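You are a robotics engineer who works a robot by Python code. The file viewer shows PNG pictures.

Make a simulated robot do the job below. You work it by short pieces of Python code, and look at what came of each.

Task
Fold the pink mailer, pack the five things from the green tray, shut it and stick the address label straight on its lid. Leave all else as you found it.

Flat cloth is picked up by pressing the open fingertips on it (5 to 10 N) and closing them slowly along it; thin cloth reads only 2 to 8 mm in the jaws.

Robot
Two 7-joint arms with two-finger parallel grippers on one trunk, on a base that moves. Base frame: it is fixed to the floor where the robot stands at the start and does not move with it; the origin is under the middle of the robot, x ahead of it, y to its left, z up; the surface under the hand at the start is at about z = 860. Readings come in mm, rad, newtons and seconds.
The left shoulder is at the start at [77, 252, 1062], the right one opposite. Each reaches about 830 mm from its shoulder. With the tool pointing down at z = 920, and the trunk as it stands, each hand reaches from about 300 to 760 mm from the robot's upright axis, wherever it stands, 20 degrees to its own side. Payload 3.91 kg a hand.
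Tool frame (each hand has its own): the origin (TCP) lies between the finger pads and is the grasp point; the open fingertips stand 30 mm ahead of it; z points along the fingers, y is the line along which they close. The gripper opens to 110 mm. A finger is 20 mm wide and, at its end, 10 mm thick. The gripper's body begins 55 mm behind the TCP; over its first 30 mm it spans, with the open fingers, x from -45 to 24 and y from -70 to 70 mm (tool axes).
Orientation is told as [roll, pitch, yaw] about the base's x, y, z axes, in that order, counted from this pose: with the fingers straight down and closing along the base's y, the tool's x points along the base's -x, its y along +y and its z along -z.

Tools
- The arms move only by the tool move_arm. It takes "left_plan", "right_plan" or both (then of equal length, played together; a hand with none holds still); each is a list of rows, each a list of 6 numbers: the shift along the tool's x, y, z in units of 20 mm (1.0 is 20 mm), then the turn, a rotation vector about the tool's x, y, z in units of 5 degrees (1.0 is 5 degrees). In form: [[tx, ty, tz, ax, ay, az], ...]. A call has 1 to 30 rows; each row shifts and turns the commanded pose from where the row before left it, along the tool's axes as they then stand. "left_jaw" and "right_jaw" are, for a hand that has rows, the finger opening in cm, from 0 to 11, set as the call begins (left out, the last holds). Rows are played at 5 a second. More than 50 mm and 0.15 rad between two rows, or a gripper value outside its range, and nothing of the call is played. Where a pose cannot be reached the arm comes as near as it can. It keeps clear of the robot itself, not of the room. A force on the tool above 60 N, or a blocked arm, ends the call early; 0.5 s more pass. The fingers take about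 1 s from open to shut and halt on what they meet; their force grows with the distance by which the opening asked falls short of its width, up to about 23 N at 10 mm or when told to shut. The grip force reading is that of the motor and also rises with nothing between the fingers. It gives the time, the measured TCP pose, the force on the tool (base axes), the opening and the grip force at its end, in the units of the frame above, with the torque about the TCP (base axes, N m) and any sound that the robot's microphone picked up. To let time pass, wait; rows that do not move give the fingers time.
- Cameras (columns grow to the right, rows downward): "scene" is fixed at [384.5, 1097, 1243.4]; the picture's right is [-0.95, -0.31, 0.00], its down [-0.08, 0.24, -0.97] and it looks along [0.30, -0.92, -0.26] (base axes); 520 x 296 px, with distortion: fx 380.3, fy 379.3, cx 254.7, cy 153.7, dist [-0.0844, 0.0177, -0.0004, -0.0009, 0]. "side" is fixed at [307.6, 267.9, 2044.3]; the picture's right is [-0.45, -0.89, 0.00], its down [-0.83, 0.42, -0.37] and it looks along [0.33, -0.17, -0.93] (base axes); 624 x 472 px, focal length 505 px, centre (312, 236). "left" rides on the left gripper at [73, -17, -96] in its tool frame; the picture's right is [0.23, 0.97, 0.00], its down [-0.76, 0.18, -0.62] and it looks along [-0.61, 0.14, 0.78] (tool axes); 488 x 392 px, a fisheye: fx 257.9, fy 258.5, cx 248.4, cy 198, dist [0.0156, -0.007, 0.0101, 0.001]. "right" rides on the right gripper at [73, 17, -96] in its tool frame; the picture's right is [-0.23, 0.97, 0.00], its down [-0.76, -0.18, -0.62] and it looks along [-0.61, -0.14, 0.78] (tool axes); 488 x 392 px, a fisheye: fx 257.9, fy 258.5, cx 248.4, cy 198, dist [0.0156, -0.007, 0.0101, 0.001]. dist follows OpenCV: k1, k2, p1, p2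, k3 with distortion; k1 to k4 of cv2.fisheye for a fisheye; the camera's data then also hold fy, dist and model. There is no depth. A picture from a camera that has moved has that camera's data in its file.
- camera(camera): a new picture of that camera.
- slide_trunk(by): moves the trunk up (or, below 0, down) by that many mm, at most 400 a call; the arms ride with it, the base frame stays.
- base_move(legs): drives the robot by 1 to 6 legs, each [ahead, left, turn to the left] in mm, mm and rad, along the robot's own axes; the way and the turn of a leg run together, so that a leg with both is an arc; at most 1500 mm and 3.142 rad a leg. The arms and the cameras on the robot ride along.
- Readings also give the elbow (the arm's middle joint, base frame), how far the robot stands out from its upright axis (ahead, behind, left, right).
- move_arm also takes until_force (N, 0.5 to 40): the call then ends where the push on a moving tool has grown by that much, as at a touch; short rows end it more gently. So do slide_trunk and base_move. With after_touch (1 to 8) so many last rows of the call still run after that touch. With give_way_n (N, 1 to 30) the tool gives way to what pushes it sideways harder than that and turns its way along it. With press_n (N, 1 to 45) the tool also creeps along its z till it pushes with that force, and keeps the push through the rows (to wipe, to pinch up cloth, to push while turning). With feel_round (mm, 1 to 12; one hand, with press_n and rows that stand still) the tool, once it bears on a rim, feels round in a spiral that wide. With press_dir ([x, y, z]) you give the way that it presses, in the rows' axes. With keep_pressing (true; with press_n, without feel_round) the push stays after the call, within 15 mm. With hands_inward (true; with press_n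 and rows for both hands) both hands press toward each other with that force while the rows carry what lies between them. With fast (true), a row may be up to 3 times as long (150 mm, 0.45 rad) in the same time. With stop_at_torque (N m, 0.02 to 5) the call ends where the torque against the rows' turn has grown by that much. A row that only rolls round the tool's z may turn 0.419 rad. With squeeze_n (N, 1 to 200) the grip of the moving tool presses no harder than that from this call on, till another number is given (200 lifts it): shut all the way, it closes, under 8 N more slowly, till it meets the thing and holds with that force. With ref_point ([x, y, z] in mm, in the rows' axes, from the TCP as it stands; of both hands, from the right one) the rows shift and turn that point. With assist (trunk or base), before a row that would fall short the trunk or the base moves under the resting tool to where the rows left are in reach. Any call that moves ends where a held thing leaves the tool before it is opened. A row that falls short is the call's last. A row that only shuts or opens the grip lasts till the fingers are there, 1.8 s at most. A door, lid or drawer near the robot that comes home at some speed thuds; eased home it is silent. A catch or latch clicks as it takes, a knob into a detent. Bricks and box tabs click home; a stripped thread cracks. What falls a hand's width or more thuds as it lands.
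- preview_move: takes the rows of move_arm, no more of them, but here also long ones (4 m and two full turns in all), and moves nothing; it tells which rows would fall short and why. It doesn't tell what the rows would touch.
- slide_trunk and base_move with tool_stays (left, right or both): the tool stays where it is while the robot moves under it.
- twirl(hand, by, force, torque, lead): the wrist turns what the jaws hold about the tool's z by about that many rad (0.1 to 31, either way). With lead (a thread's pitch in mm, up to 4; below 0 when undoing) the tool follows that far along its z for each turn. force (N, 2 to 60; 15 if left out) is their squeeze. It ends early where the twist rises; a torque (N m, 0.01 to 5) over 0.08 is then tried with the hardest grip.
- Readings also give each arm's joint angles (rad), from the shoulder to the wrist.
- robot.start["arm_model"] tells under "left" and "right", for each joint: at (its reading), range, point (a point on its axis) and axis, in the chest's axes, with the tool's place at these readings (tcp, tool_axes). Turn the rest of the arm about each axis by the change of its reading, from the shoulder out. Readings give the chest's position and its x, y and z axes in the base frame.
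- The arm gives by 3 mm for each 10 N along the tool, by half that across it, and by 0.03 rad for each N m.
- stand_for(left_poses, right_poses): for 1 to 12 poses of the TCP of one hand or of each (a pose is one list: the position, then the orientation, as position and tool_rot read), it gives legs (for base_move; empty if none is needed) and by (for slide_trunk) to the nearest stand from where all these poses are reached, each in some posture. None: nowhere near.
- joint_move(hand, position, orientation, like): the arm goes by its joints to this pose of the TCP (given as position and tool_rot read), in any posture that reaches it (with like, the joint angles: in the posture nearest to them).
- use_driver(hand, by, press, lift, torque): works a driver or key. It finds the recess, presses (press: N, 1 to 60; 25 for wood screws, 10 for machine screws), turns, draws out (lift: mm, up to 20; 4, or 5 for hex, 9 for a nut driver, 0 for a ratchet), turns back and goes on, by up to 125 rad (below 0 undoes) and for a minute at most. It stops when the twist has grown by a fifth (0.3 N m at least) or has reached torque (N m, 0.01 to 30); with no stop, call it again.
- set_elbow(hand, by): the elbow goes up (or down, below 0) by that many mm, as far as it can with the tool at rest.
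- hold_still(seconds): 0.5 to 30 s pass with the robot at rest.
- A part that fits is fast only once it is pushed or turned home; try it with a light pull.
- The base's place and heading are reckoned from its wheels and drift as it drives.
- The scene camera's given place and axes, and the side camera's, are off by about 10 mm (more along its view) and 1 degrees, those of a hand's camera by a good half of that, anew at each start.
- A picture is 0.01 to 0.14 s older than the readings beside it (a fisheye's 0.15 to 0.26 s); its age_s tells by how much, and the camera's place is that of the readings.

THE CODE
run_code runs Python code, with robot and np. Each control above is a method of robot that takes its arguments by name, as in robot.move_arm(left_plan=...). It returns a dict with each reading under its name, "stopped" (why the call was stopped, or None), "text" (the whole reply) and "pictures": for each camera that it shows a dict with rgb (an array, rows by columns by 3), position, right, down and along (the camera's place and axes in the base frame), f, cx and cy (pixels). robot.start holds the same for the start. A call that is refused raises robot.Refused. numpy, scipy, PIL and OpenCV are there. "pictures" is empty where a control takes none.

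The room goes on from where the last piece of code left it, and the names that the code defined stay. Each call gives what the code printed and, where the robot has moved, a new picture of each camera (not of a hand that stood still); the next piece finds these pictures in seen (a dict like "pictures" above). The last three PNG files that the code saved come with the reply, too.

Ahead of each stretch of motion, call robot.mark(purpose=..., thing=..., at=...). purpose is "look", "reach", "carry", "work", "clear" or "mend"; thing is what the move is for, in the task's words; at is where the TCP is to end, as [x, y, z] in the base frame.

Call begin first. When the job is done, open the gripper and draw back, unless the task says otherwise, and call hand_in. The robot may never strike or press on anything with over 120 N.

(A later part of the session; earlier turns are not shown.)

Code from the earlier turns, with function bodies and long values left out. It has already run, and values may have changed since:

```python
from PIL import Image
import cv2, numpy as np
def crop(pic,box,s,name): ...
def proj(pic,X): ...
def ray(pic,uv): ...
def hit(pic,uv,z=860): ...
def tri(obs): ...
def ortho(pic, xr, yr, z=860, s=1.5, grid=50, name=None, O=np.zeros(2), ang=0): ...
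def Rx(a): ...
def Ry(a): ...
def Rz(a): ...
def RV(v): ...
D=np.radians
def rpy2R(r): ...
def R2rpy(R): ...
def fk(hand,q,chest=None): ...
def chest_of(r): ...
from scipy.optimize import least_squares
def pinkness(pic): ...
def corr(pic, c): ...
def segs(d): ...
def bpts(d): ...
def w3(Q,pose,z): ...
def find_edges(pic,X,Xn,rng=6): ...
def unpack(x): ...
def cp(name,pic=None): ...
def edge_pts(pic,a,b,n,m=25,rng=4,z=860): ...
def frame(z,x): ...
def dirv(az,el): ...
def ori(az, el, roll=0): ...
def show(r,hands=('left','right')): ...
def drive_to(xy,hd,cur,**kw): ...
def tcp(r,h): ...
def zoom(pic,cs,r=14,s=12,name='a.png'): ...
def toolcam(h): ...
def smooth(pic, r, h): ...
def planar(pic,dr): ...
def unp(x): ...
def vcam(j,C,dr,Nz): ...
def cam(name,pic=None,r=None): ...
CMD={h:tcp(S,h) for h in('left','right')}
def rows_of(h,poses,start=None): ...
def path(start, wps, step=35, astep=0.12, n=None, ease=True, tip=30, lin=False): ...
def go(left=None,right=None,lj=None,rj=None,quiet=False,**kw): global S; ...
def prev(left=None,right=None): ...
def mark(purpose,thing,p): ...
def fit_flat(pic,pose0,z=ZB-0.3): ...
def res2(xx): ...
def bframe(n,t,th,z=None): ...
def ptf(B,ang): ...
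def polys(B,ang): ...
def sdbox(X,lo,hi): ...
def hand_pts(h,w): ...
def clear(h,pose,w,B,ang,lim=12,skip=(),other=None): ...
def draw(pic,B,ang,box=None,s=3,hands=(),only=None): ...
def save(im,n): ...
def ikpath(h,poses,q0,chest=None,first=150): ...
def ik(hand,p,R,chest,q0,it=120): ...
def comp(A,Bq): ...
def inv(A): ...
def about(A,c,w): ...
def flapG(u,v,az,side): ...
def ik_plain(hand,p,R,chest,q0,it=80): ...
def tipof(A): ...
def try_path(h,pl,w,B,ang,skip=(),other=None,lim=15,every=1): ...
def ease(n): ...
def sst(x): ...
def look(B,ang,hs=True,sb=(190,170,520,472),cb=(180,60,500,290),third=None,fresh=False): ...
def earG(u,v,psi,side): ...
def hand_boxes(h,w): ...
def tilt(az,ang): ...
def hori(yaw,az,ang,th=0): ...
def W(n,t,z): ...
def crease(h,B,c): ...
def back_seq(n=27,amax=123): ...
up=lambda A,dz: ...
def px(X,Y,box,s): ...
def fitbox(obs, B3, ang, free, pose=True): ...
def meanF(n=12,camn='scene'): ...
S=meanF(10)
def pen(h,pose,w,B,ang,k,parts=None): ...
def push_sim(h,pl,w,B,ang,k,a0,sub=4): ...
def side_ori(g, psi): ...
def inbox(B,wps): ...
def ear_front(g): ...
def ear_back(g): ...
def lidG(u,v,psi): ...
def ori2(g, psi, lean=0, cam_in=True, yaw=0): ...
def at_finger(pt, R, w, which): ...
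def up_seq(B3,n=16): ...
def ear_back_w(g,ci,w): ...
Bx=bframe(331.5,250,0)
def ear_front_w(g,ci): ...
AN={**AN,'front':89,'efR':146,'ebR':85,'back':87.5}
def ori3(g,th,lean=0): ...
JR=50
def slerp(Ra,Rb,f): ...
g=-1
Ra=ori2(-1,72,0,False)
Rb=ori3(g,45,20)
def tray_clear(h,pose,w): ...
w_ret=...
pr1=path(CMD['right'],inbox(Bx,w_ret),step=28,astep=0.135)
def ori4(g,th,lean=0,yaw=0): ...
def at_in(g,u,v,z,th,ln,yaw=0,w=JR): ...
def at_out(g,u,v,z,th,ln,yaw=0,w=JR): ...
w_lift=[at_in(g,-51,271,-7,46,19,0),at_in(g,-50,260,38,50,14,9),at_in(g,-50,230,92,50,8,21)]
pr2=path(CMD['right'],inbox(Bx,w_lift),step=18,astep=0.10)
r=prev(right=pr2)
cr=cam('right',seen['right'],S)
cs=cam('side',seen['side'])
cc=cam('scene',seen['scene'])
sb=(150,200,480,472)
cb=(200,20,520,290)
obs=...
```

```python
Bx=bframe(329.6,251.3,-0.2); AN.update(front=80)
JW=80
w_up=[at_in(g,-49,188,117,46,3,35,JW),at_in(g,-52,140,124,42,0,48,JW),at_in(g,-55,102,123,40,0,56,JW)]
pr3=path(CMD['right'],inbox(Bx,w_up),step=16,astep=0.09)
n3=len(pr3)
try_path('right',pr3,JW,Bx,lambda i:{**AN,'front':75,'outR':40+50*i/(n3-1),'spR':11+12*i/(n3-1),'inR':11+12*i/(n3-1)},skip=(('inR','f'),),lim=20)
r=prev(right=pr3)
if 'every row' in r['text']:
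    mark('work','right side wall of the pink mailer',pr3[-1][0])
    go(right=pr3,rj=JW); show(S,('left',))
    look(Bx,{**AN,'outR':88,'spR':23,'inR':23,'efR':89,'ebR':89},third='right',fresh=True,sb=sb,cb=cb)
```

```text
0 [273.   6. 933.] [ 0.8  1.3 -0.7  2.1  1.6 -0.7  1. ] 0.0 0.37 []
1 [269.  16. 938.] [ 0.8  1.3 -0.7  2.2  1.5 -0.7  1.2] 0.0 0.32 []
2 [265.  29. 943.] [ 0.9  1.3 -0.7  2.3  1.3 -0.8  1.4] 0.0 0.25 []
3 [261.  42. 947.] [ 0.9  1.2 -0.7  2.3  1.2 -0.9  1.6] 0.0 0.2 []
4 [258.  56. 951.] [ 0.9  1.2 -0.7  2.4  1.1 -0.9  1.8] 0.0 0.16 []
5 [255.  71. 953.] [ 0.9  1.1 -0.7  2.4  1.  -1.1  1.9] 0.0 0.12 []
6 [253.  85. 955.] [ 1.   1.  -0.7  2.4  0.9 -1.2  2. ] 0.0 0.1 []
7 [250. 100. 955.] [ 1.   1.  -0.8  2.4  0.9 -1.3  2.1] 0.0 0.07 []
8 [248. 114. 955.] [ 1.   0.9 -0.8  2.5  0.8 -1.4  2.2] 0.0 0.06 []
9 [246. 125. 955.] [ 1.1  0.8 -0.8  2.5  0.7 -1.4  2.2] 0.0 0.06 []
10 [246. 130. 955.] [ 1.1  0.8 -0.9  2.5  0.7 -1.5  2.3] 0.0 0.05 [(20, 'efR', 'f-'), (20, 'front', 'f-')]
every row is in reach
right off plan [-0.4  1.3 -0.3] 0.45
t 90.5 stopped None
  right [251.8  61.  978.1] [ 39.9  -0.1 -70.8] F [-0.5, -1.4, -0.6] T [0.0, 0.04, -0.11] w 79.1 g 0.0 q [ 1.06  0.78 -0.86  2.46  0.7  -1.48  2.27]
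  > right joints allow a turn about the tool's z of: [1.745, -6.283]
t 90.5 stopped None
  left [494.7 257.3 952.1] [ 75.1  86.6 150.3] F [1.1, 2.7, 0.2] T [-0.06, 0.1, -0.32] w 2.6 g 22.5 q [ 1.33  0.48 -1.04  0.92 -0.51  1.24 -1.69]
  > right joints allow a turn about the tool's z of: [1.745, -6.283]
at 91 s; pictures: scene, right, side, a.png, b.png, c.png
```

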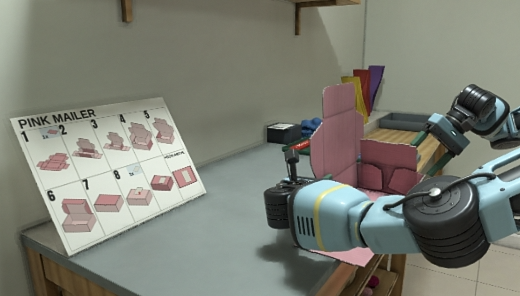

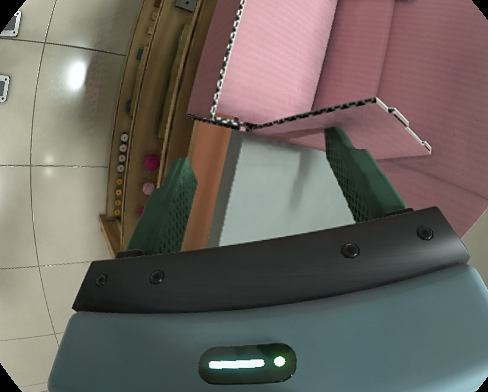

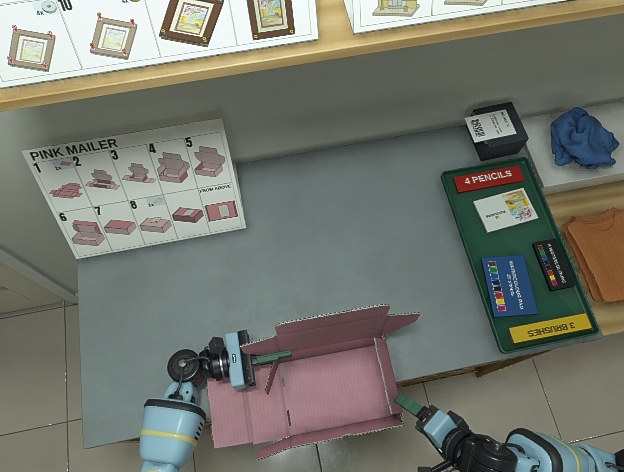

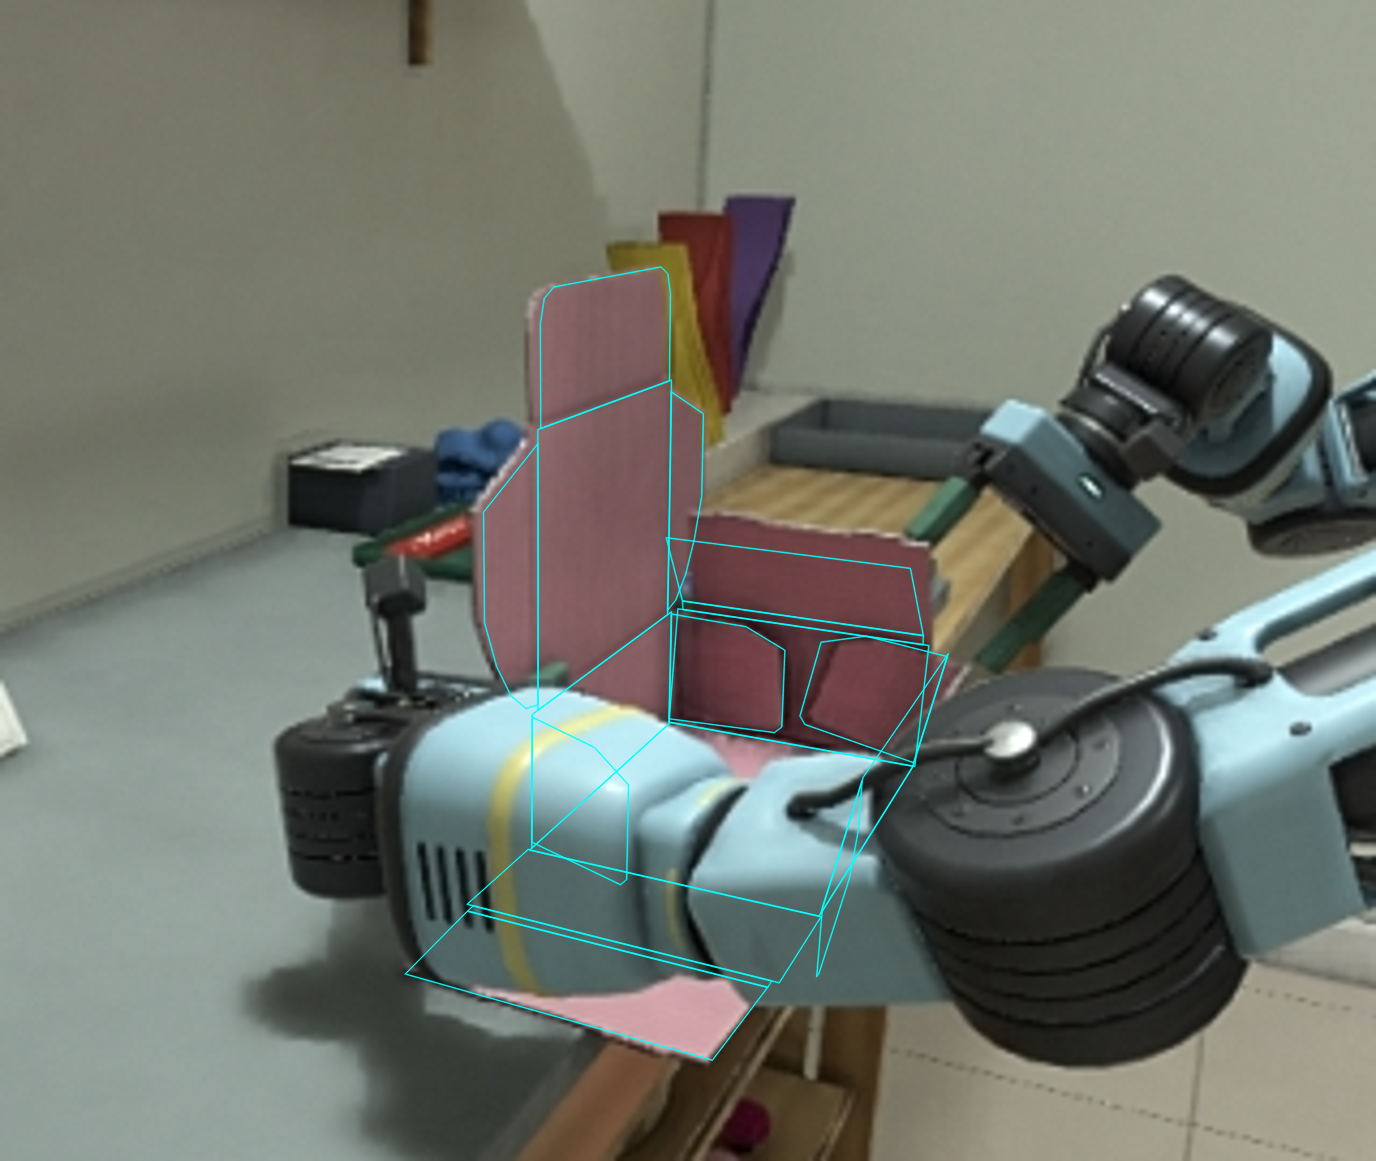

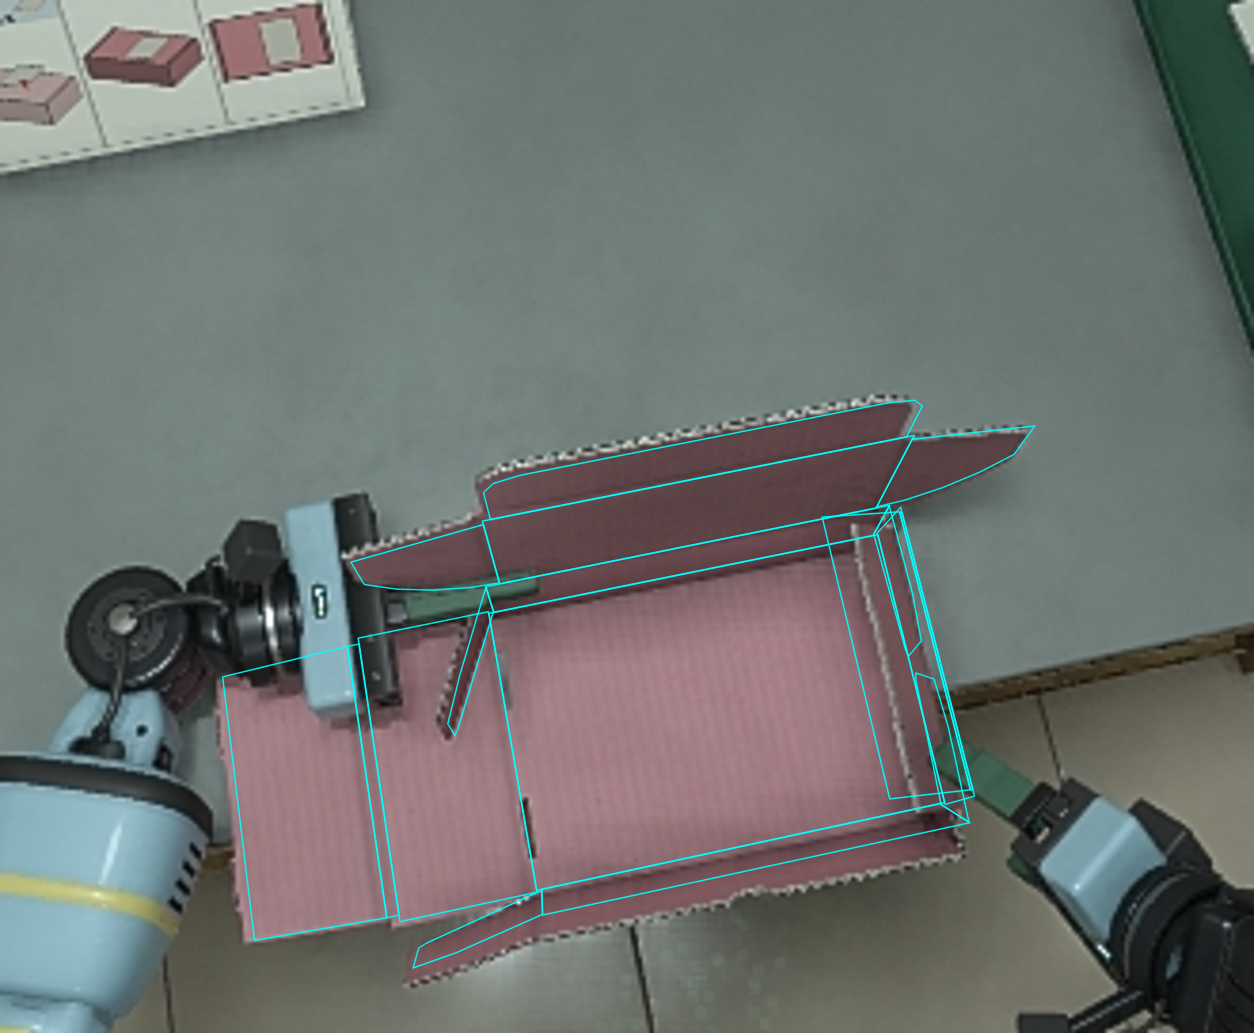

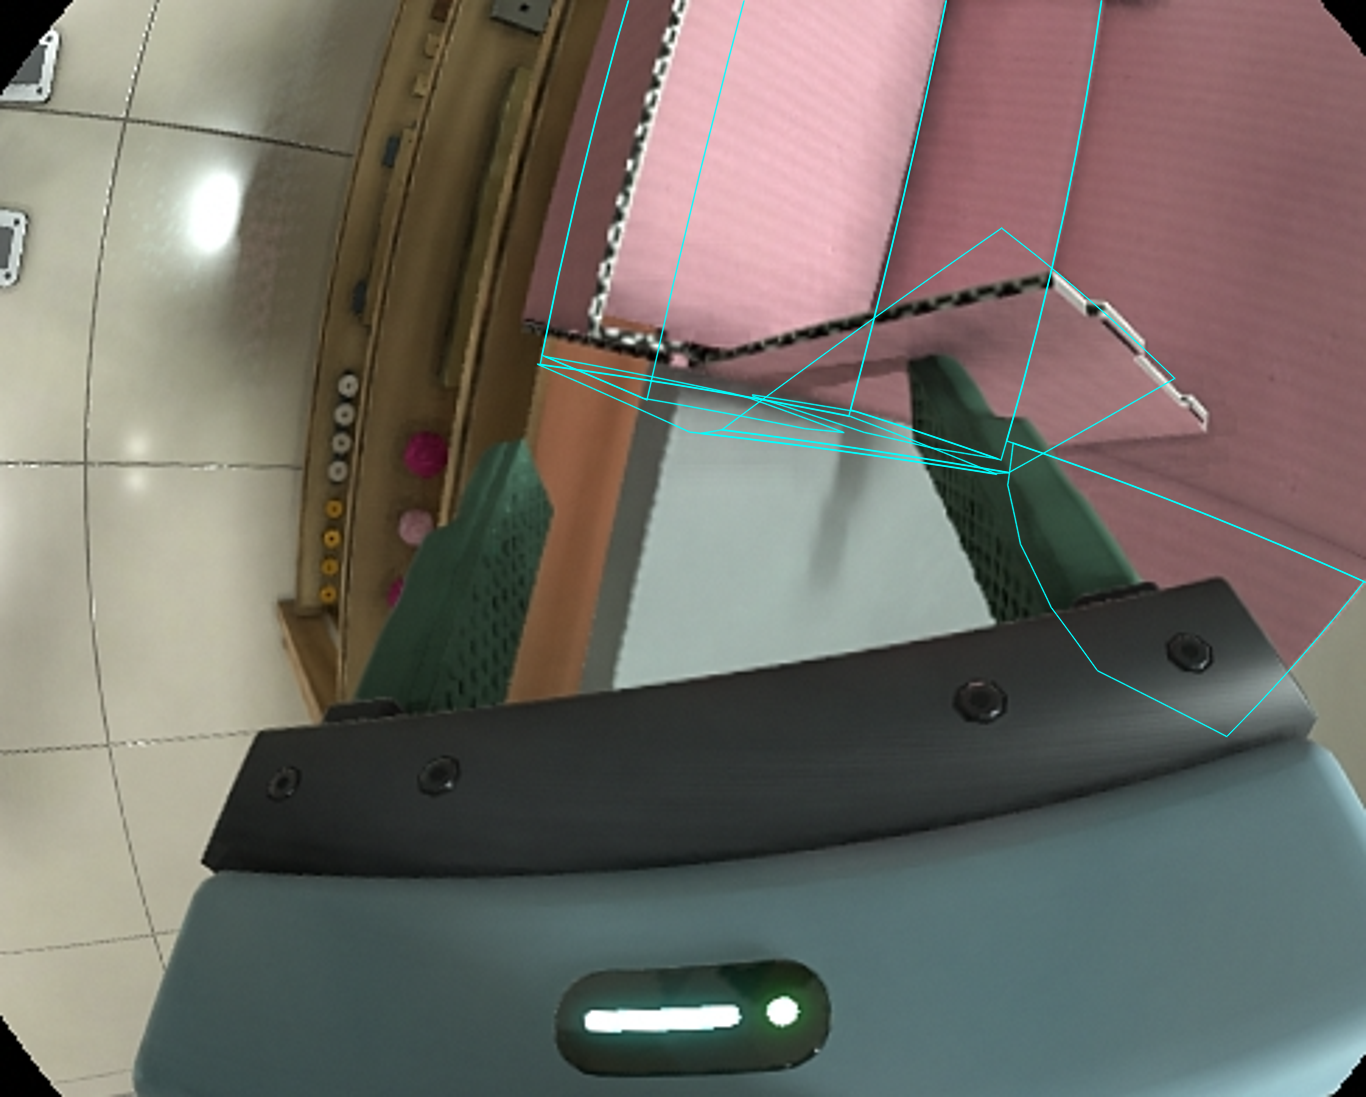

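```python
Image.fromarray(seen['right']['rgb'][0:200,170:450]).resize((1400,1000),Image.LANCZOS).save('a.png')
Image.fromarray(seen['side']['rgb'][290:470,195:435]).resize((1440,1080),Image.LANCZOS).save('b.png')
Image.fromarray(seen['scene']['rgb'][120:280,290:450]).resize((1280,1280),Image.LANCZOS).save('c.png')
```

```text
at 91 s; pictures: a.png, b.png, c.png
```

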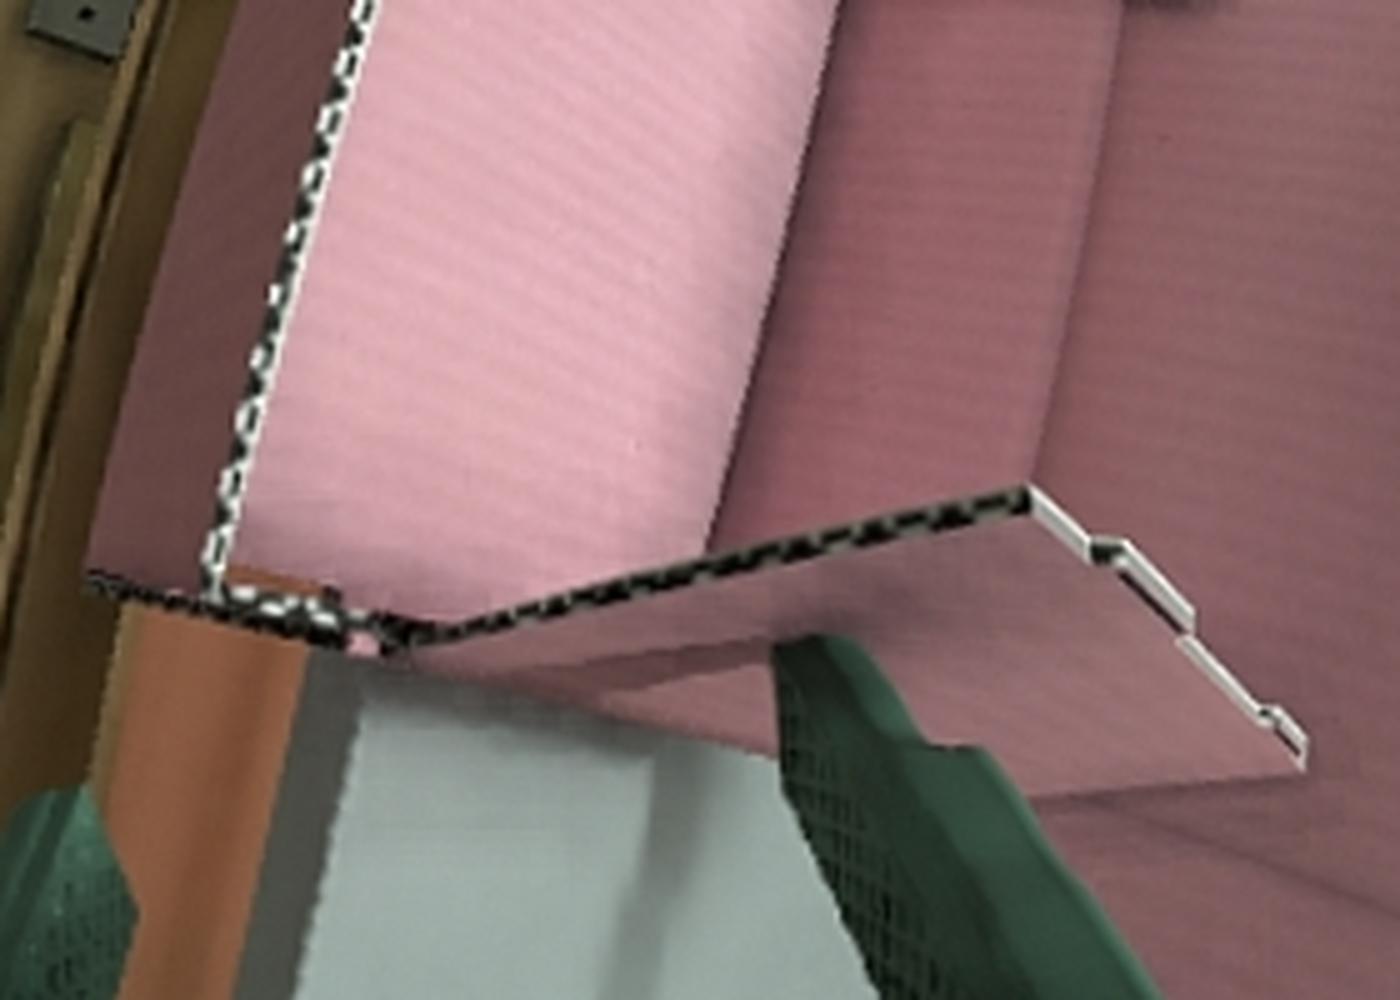

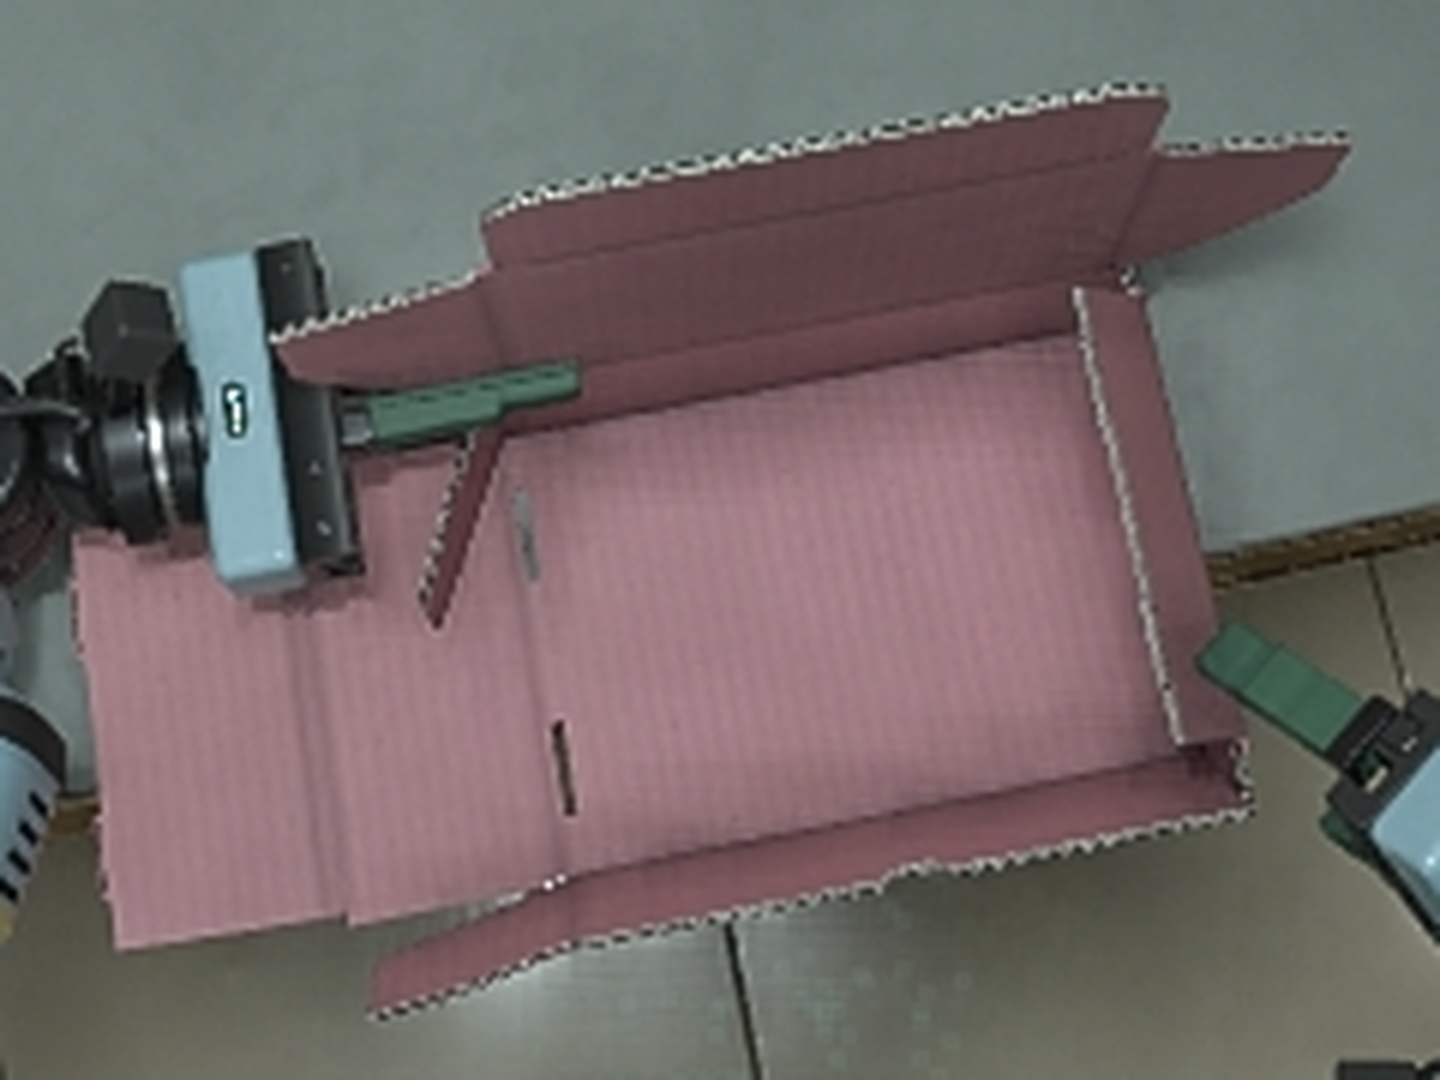

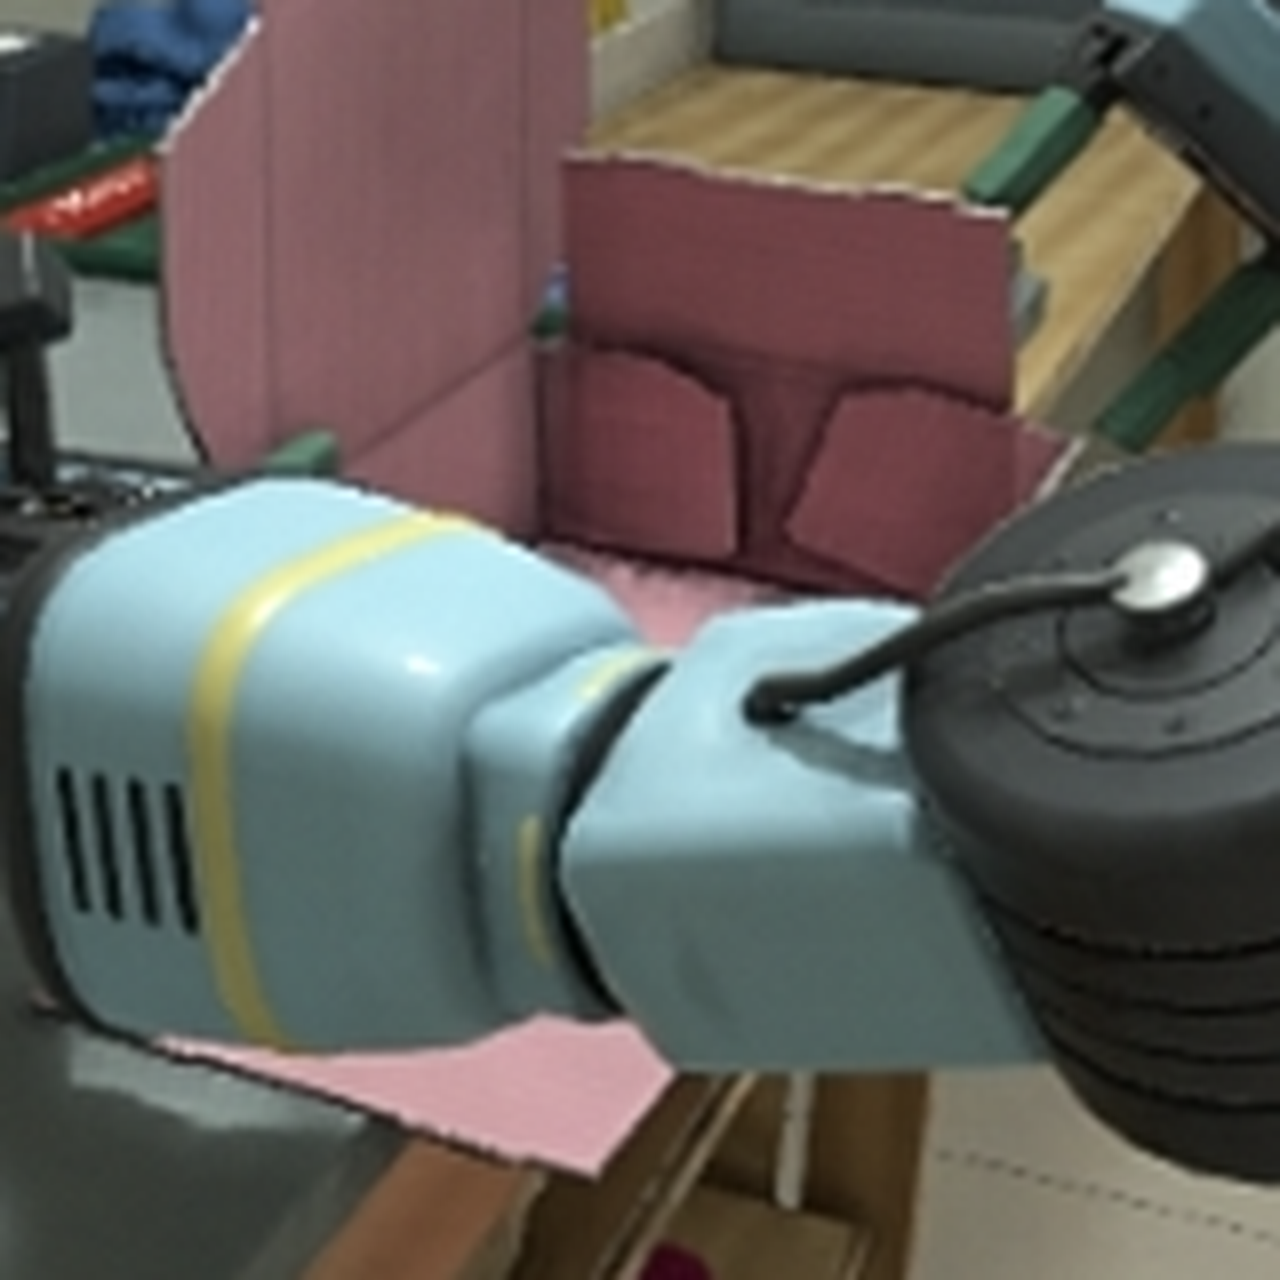

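```python
cr=cam('right',seen['right'],S); cs=cam('side',seen['side']); cc=cam('scene',seen['scene'])
pR=lambda x,y:np.array([170+x/5-0.5,y/5-0.5]); pS=lambda x,y:np.array([195+x/6-0.5,290+y/6-0.5]); pC=lambda x,y:np.array([290+x/8-0.5,120+y/8-0.5])
obs=[(cr,'outR',(-80,-199.5),pR(385,640)),(cr,'inR',(-73.5,-281.5),pR(1028,497)),(cr,'outR',(-80,-120.5),pR(88,585)),(cr,'inR',(73.5,-281.5),pR(1303,768)),(cr,'front',(-157.5,-117.5),pR(212,592)),
 (cs,'inR',(73.5,-281.5),pS(1078,290)),(cs,'inR',(-73.5,-281.5),pS(1180,742)),(cs,'outR',(-80,-199.5),pS(1245,742)),(cs,'front',(-157.5,-117.5),pS(1250,808)),
 (cs,'outL',(-80,199.5),pS(350,924)),(cs,'inL',(-73.5,281.5),pS(120,947)),(cs,'inL',(73.5,281.5),pS(76,535)),(cs,'bot',(-41,114.3),pS(565,768)),(cs,'bot',(41,114.3),pS(528,537)),
 (cc,'inR',(73.5,-281.5),pC(566,155)),(cc,'inR',(-73.5,-281.5),pC(1010,215)),(cc,'front',(-157.5,-117.5),pC(1085,443)),(cc,'inL',(-73.5,281.5),pC(598,1175)),
 (cs,'back',(157,-117.5),pS(1125,270)),(cc,'back',(157,-117.5),pC(535,345))]
b3,a3=fitbox(obs,np.array([329.6,251.3,-0.2]),{**AN,'outR':90,'spR':12,'inR':12,'front':74},['outR','spR','inR','front','back'])
def fit6(obs,B,ang,free,wt=(8,8,4,4,4,4)):
    x0=np.r_[np.zeros(6),[ang.get(k,0) for k in free]]
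    def mk(x): a=dict(ang); a.update(zip(free,x[6:])); return (B[0]+B[1]@x[:3],B[1]@RV(D(x[3:6]))),a
    def res(x):
        Bn,a=mk(x); T=ptf(Bn,a)
        return np.r_[np.concatenate([proj(c,T[k][0]+T[k][1]@np.r_[uv,0.])-q for c,k,uv,q in obs]),x[:6]/np.array(wt),(x[6:]-x0[6:])/40]
    o=least_squares(res,x0,loss='soft_l1'); print('d',o.x[:6].round(1),{k:round(float(v),1) for k,v in zip(free,o.x[6:])},'res',o.fun[:2*len(obs)].round(1).tolist())
    return mk(o.x)
B6,a6=fit6(obs,Bx,{**AN,'outR':90,'spR':12,'inR':12,'front':74},['outR','spR','inR','front','back'])
```

```text
box [324.3 258.6  -1.4] {'outR': 93.0, 'spR': -7.4, 'inR': 27.9, 'front': 74.6, 'back': 84.4} res [-4.6, 0.2, 0.3, 0.7, -1.7, 1.8, -1.4, -2.5, -0.1, 5.3, -0.6, -1.4, -0.7, -1.0, -2.5, 1.4, -0.8, 0.5, -2.1, -0.1, -2.1, 0.1, -1.6, -0.8, -1.7, -0.4, -1.3, 0.1, -1.4, -0.4, -0.2, -1.0, 0.2, -0.9, -1.0, 1.8, -0.4, 0.2, -0.1, -0.1]
d [-5.4  7.3  1.7 -0.9 -0.4 -1.3] {'outR': 92.3, 'spR': -38.5, 'inR': 61.4, 'front': 73.8, 'back': 84.3} res [-2.4, 0.2, 0.1, 0.5, -0.3, 2.1, -0.2, -1.9, 0.1, 3.2, -0.3, -0.9, -0.5, -0.3, -2.4, 1.8, -1.0, 1.5, -2.0, -0.1, -1.9, 0.1, -1.4, -0.8, -1.7, -0.3, -1.3, 0.1, -0.9, -0.9, 0.3, -1.1, 0.9, -1.6, -1.1, 3.3, -0.6, 0.1, 0.0, -1.4]
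at 91 s; pictures: none, as the robot has not moved
```

```python
Bx=bframe(324.3,258.3,-1.4); AN.update(front=74,back=84.5,outR=91,spR=12,inR=10,efR=90,ebR=90,lid=5)
def loc(B,h,w):
    p,R=tipof(tcp(S,h)); Rb=B[1].T@R; c=(p-B[0])@B[1]; print(h,'tip',c.round(1),'pads',(c-Rb[:,1]*w/2).round(1),(c+Rb[:,1]*w/2).round(1),'z',Rb[:,2].round(2))
loc(Bx,'right',JW)
w_ov=[at_out(g,-110,124,67,32,0,55,JW),at_out(g,-109,107,65,25,0,55,JW),at_out(g,-95,106,63,20,0,55,JW),at_out(g,-86.5,106,60,12,0,55,JW),at_out(g,-86.5,107,54,3,0,54,JW)]
pr4=path(CMD['right'],inbox(Bx,w_ov),step=12,astep=0.08)
try_path('right',pr4,JW,Bx,AN,skip=(('inR','f'),),lim=15,other=('left',CMD['left'],2))
for q in pr4:
    p,R=tipof(q); Rb=Bx[1].T@R; c=(p-Bx[0])@Bx[1]; print((c-Rb[:,1]*40).round(0),(c+Rb[:,1]*40).round(0))
r=prev(right=pr4)
```

```text
right tip [ -75.9 -128.7   93.8] pads [-101.1 -146.3   68.1] [ -50.8 -111.2  119.4] z [ 0.53  0.36 -0.77]
0 [245. 134. 955.] [ 1.1  0.8 -0.9  2.4  0.7 -1.5  2.3] 0.0 0.07 []
1 [243. 142. 953.] [ 1.2  0.8 -0.9  2.4  0.8 -1.5  2.3] 0.0 0.08 []
2 [241. 151. 951.] [ 1.2  0.7 -1.   2.4  0.8 -1.6  2.4] 0.0 0.12 [(13, 'efR', 'f-'), (13, 'front', 'f-')]
3 [239. 162. 948.] [ 1.3  0.7 -1.1  2.4  0.9 -1.6  2.4] 0.0 0.16 [(10, 'efR', 'f-'), (10, 'front', 'f-')]
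4 [241. 173. 944.] [ 1.4  0.6 -1.2  2.3  0.9 -1.6  2.5] 0.0 0.22 [(6, 'efR', 'f-'), (6, 'front', 'f-')]
5 [249. 175. 941.] [ 1.5  0.6 -1.3  2.2  1.  -1.6  2.5] 0.0 0.29 [(0, 'efR', 'f-'), (0, 'front', 'f-'), (12, 'front', 'F-')]
6 [259. 176. 937.] [ 1.6  0.6 -1.4  2.1  1.1 -1.5  2.5] 0.0 0.37 [(-6, 'front', 'f-'), (-4, 'efR', 'f-'), (6, 'inR', 'body')]
7 [265. 176. 933.] [ 1.7  0.6 -1.4  2.1  1.2 -1.5  2.4] 0.0 0.45 [(-4, 'efR', 'f-'), (-4, 'front', 'f-'), (0, 'inR', 'body')]
8 [268. 176. 929.] [ 1.8  0.6 -1.5  2.   1.3 -1.5  2.4] 0.0 0.51 [(-5, 'inR', 'body'), (-3, 'efR', 'f-'), (-3, 'front', 'f-')]
9 [268. 176. 924.] [ 1.8  0.5 -1.6  1.9  1.4 -1.5  2.4] 0.0 0.54 [(-10, 'inR', 'body'), (-3, 'efR', 'f-'), (-3, 'front', 'f-')]
10 [268. 176. 919.] [ 1.9  0.5 -1.6  1.9  1.4 -1.5  2.4] 0.0 0.55 [(-14, 'inR', 'body'), (-4, 'efR', 'f-'), (-2, 'front', 'f-')]
11 [268. 176. 917.] [ 1.9  0.5 -1.6  1.9  1.4 -1.4  2.4] 0.0 0.56 [(-16, 'inR', 'body'), (-4, 'efR', 'f-'), (-3, 'front', 'f-')]
[-102. -144.   68.] [ -51. -108.  119.]
[-105. -137.   68.] [ -52. -100.  116.]
[-108. -128.   67.] [-54. -90. 111.]
[-111. -118.   67.] [-54. -79. 106.]
[-110. -108.   65.] [-51. -67. 101.]
[-103. -106.   64.] [-43. -64.  95.]
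[ -94. -106.   63.] [-32. -63.  89.]
[ -89. -106.   61.] [-25. -62.  83.]
[ -87. -106.   60.] [-22. -61.  75.]
[ -87. -107.   57.] [-22. -60.  68.]
[ -87. -107.   55.] [-22. -60.  61.]
[ -86. -107.   54.] [-22. -60.  58.]
every row is in reach
at 91 s; pictures: scene, side
```

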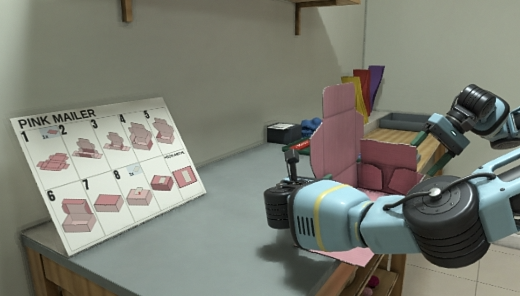

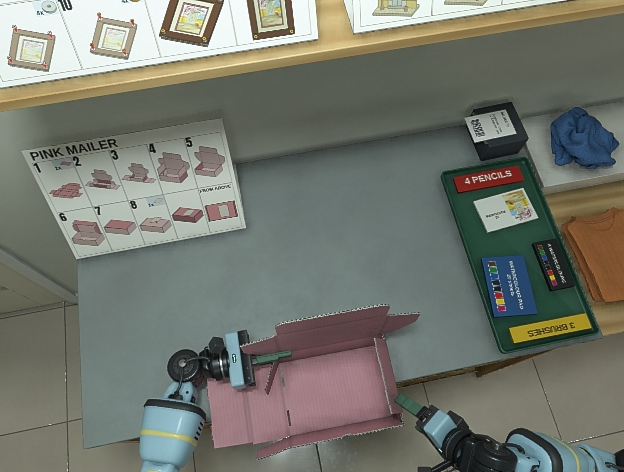

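```python
mark('work','right inner wall of the pink mailer',pr4[-1][0])
go(right=pr4); show(S,('left',))
AN.update(front=89,spR=58,inR=57,outR=90)
look(Bx,AN,third='right',fresh=True,sb=sb,cb=cb)
```

```text
right off plan [-1.7  0.4 11.6] 1.86
t 93.5 stopped None
  right [300.1 105.2 959. ] [  4.6  -0.6 -70.4] F [-13.6, -5.3, 22.7] T [-0.06, -0.61, -0.29] w 79.1 g 0.1 q [ 1.52  0.44 -1.2   1.9   1.2  -1.81  2.31]
  > right joints allow a turn about the tool's z of: [0.698, -5.236]
t 93.5 stopped None
  left [494.2 260.  950.3] [ 71.2  86.9 147.8] F [6.8, 4.8, -0.8] T [-0.17, -0.07, 0.17] w 2.6 g 23.2 q [ 1.32  0.49 -1.04  0.93 -0.51  1.23 -1.7 ]
  > right joints allow a turn about the tool's z of: [0.698, -5.236]
at 94 s; pictures: scene, right, left, side, a.png, b.png, c.png
```

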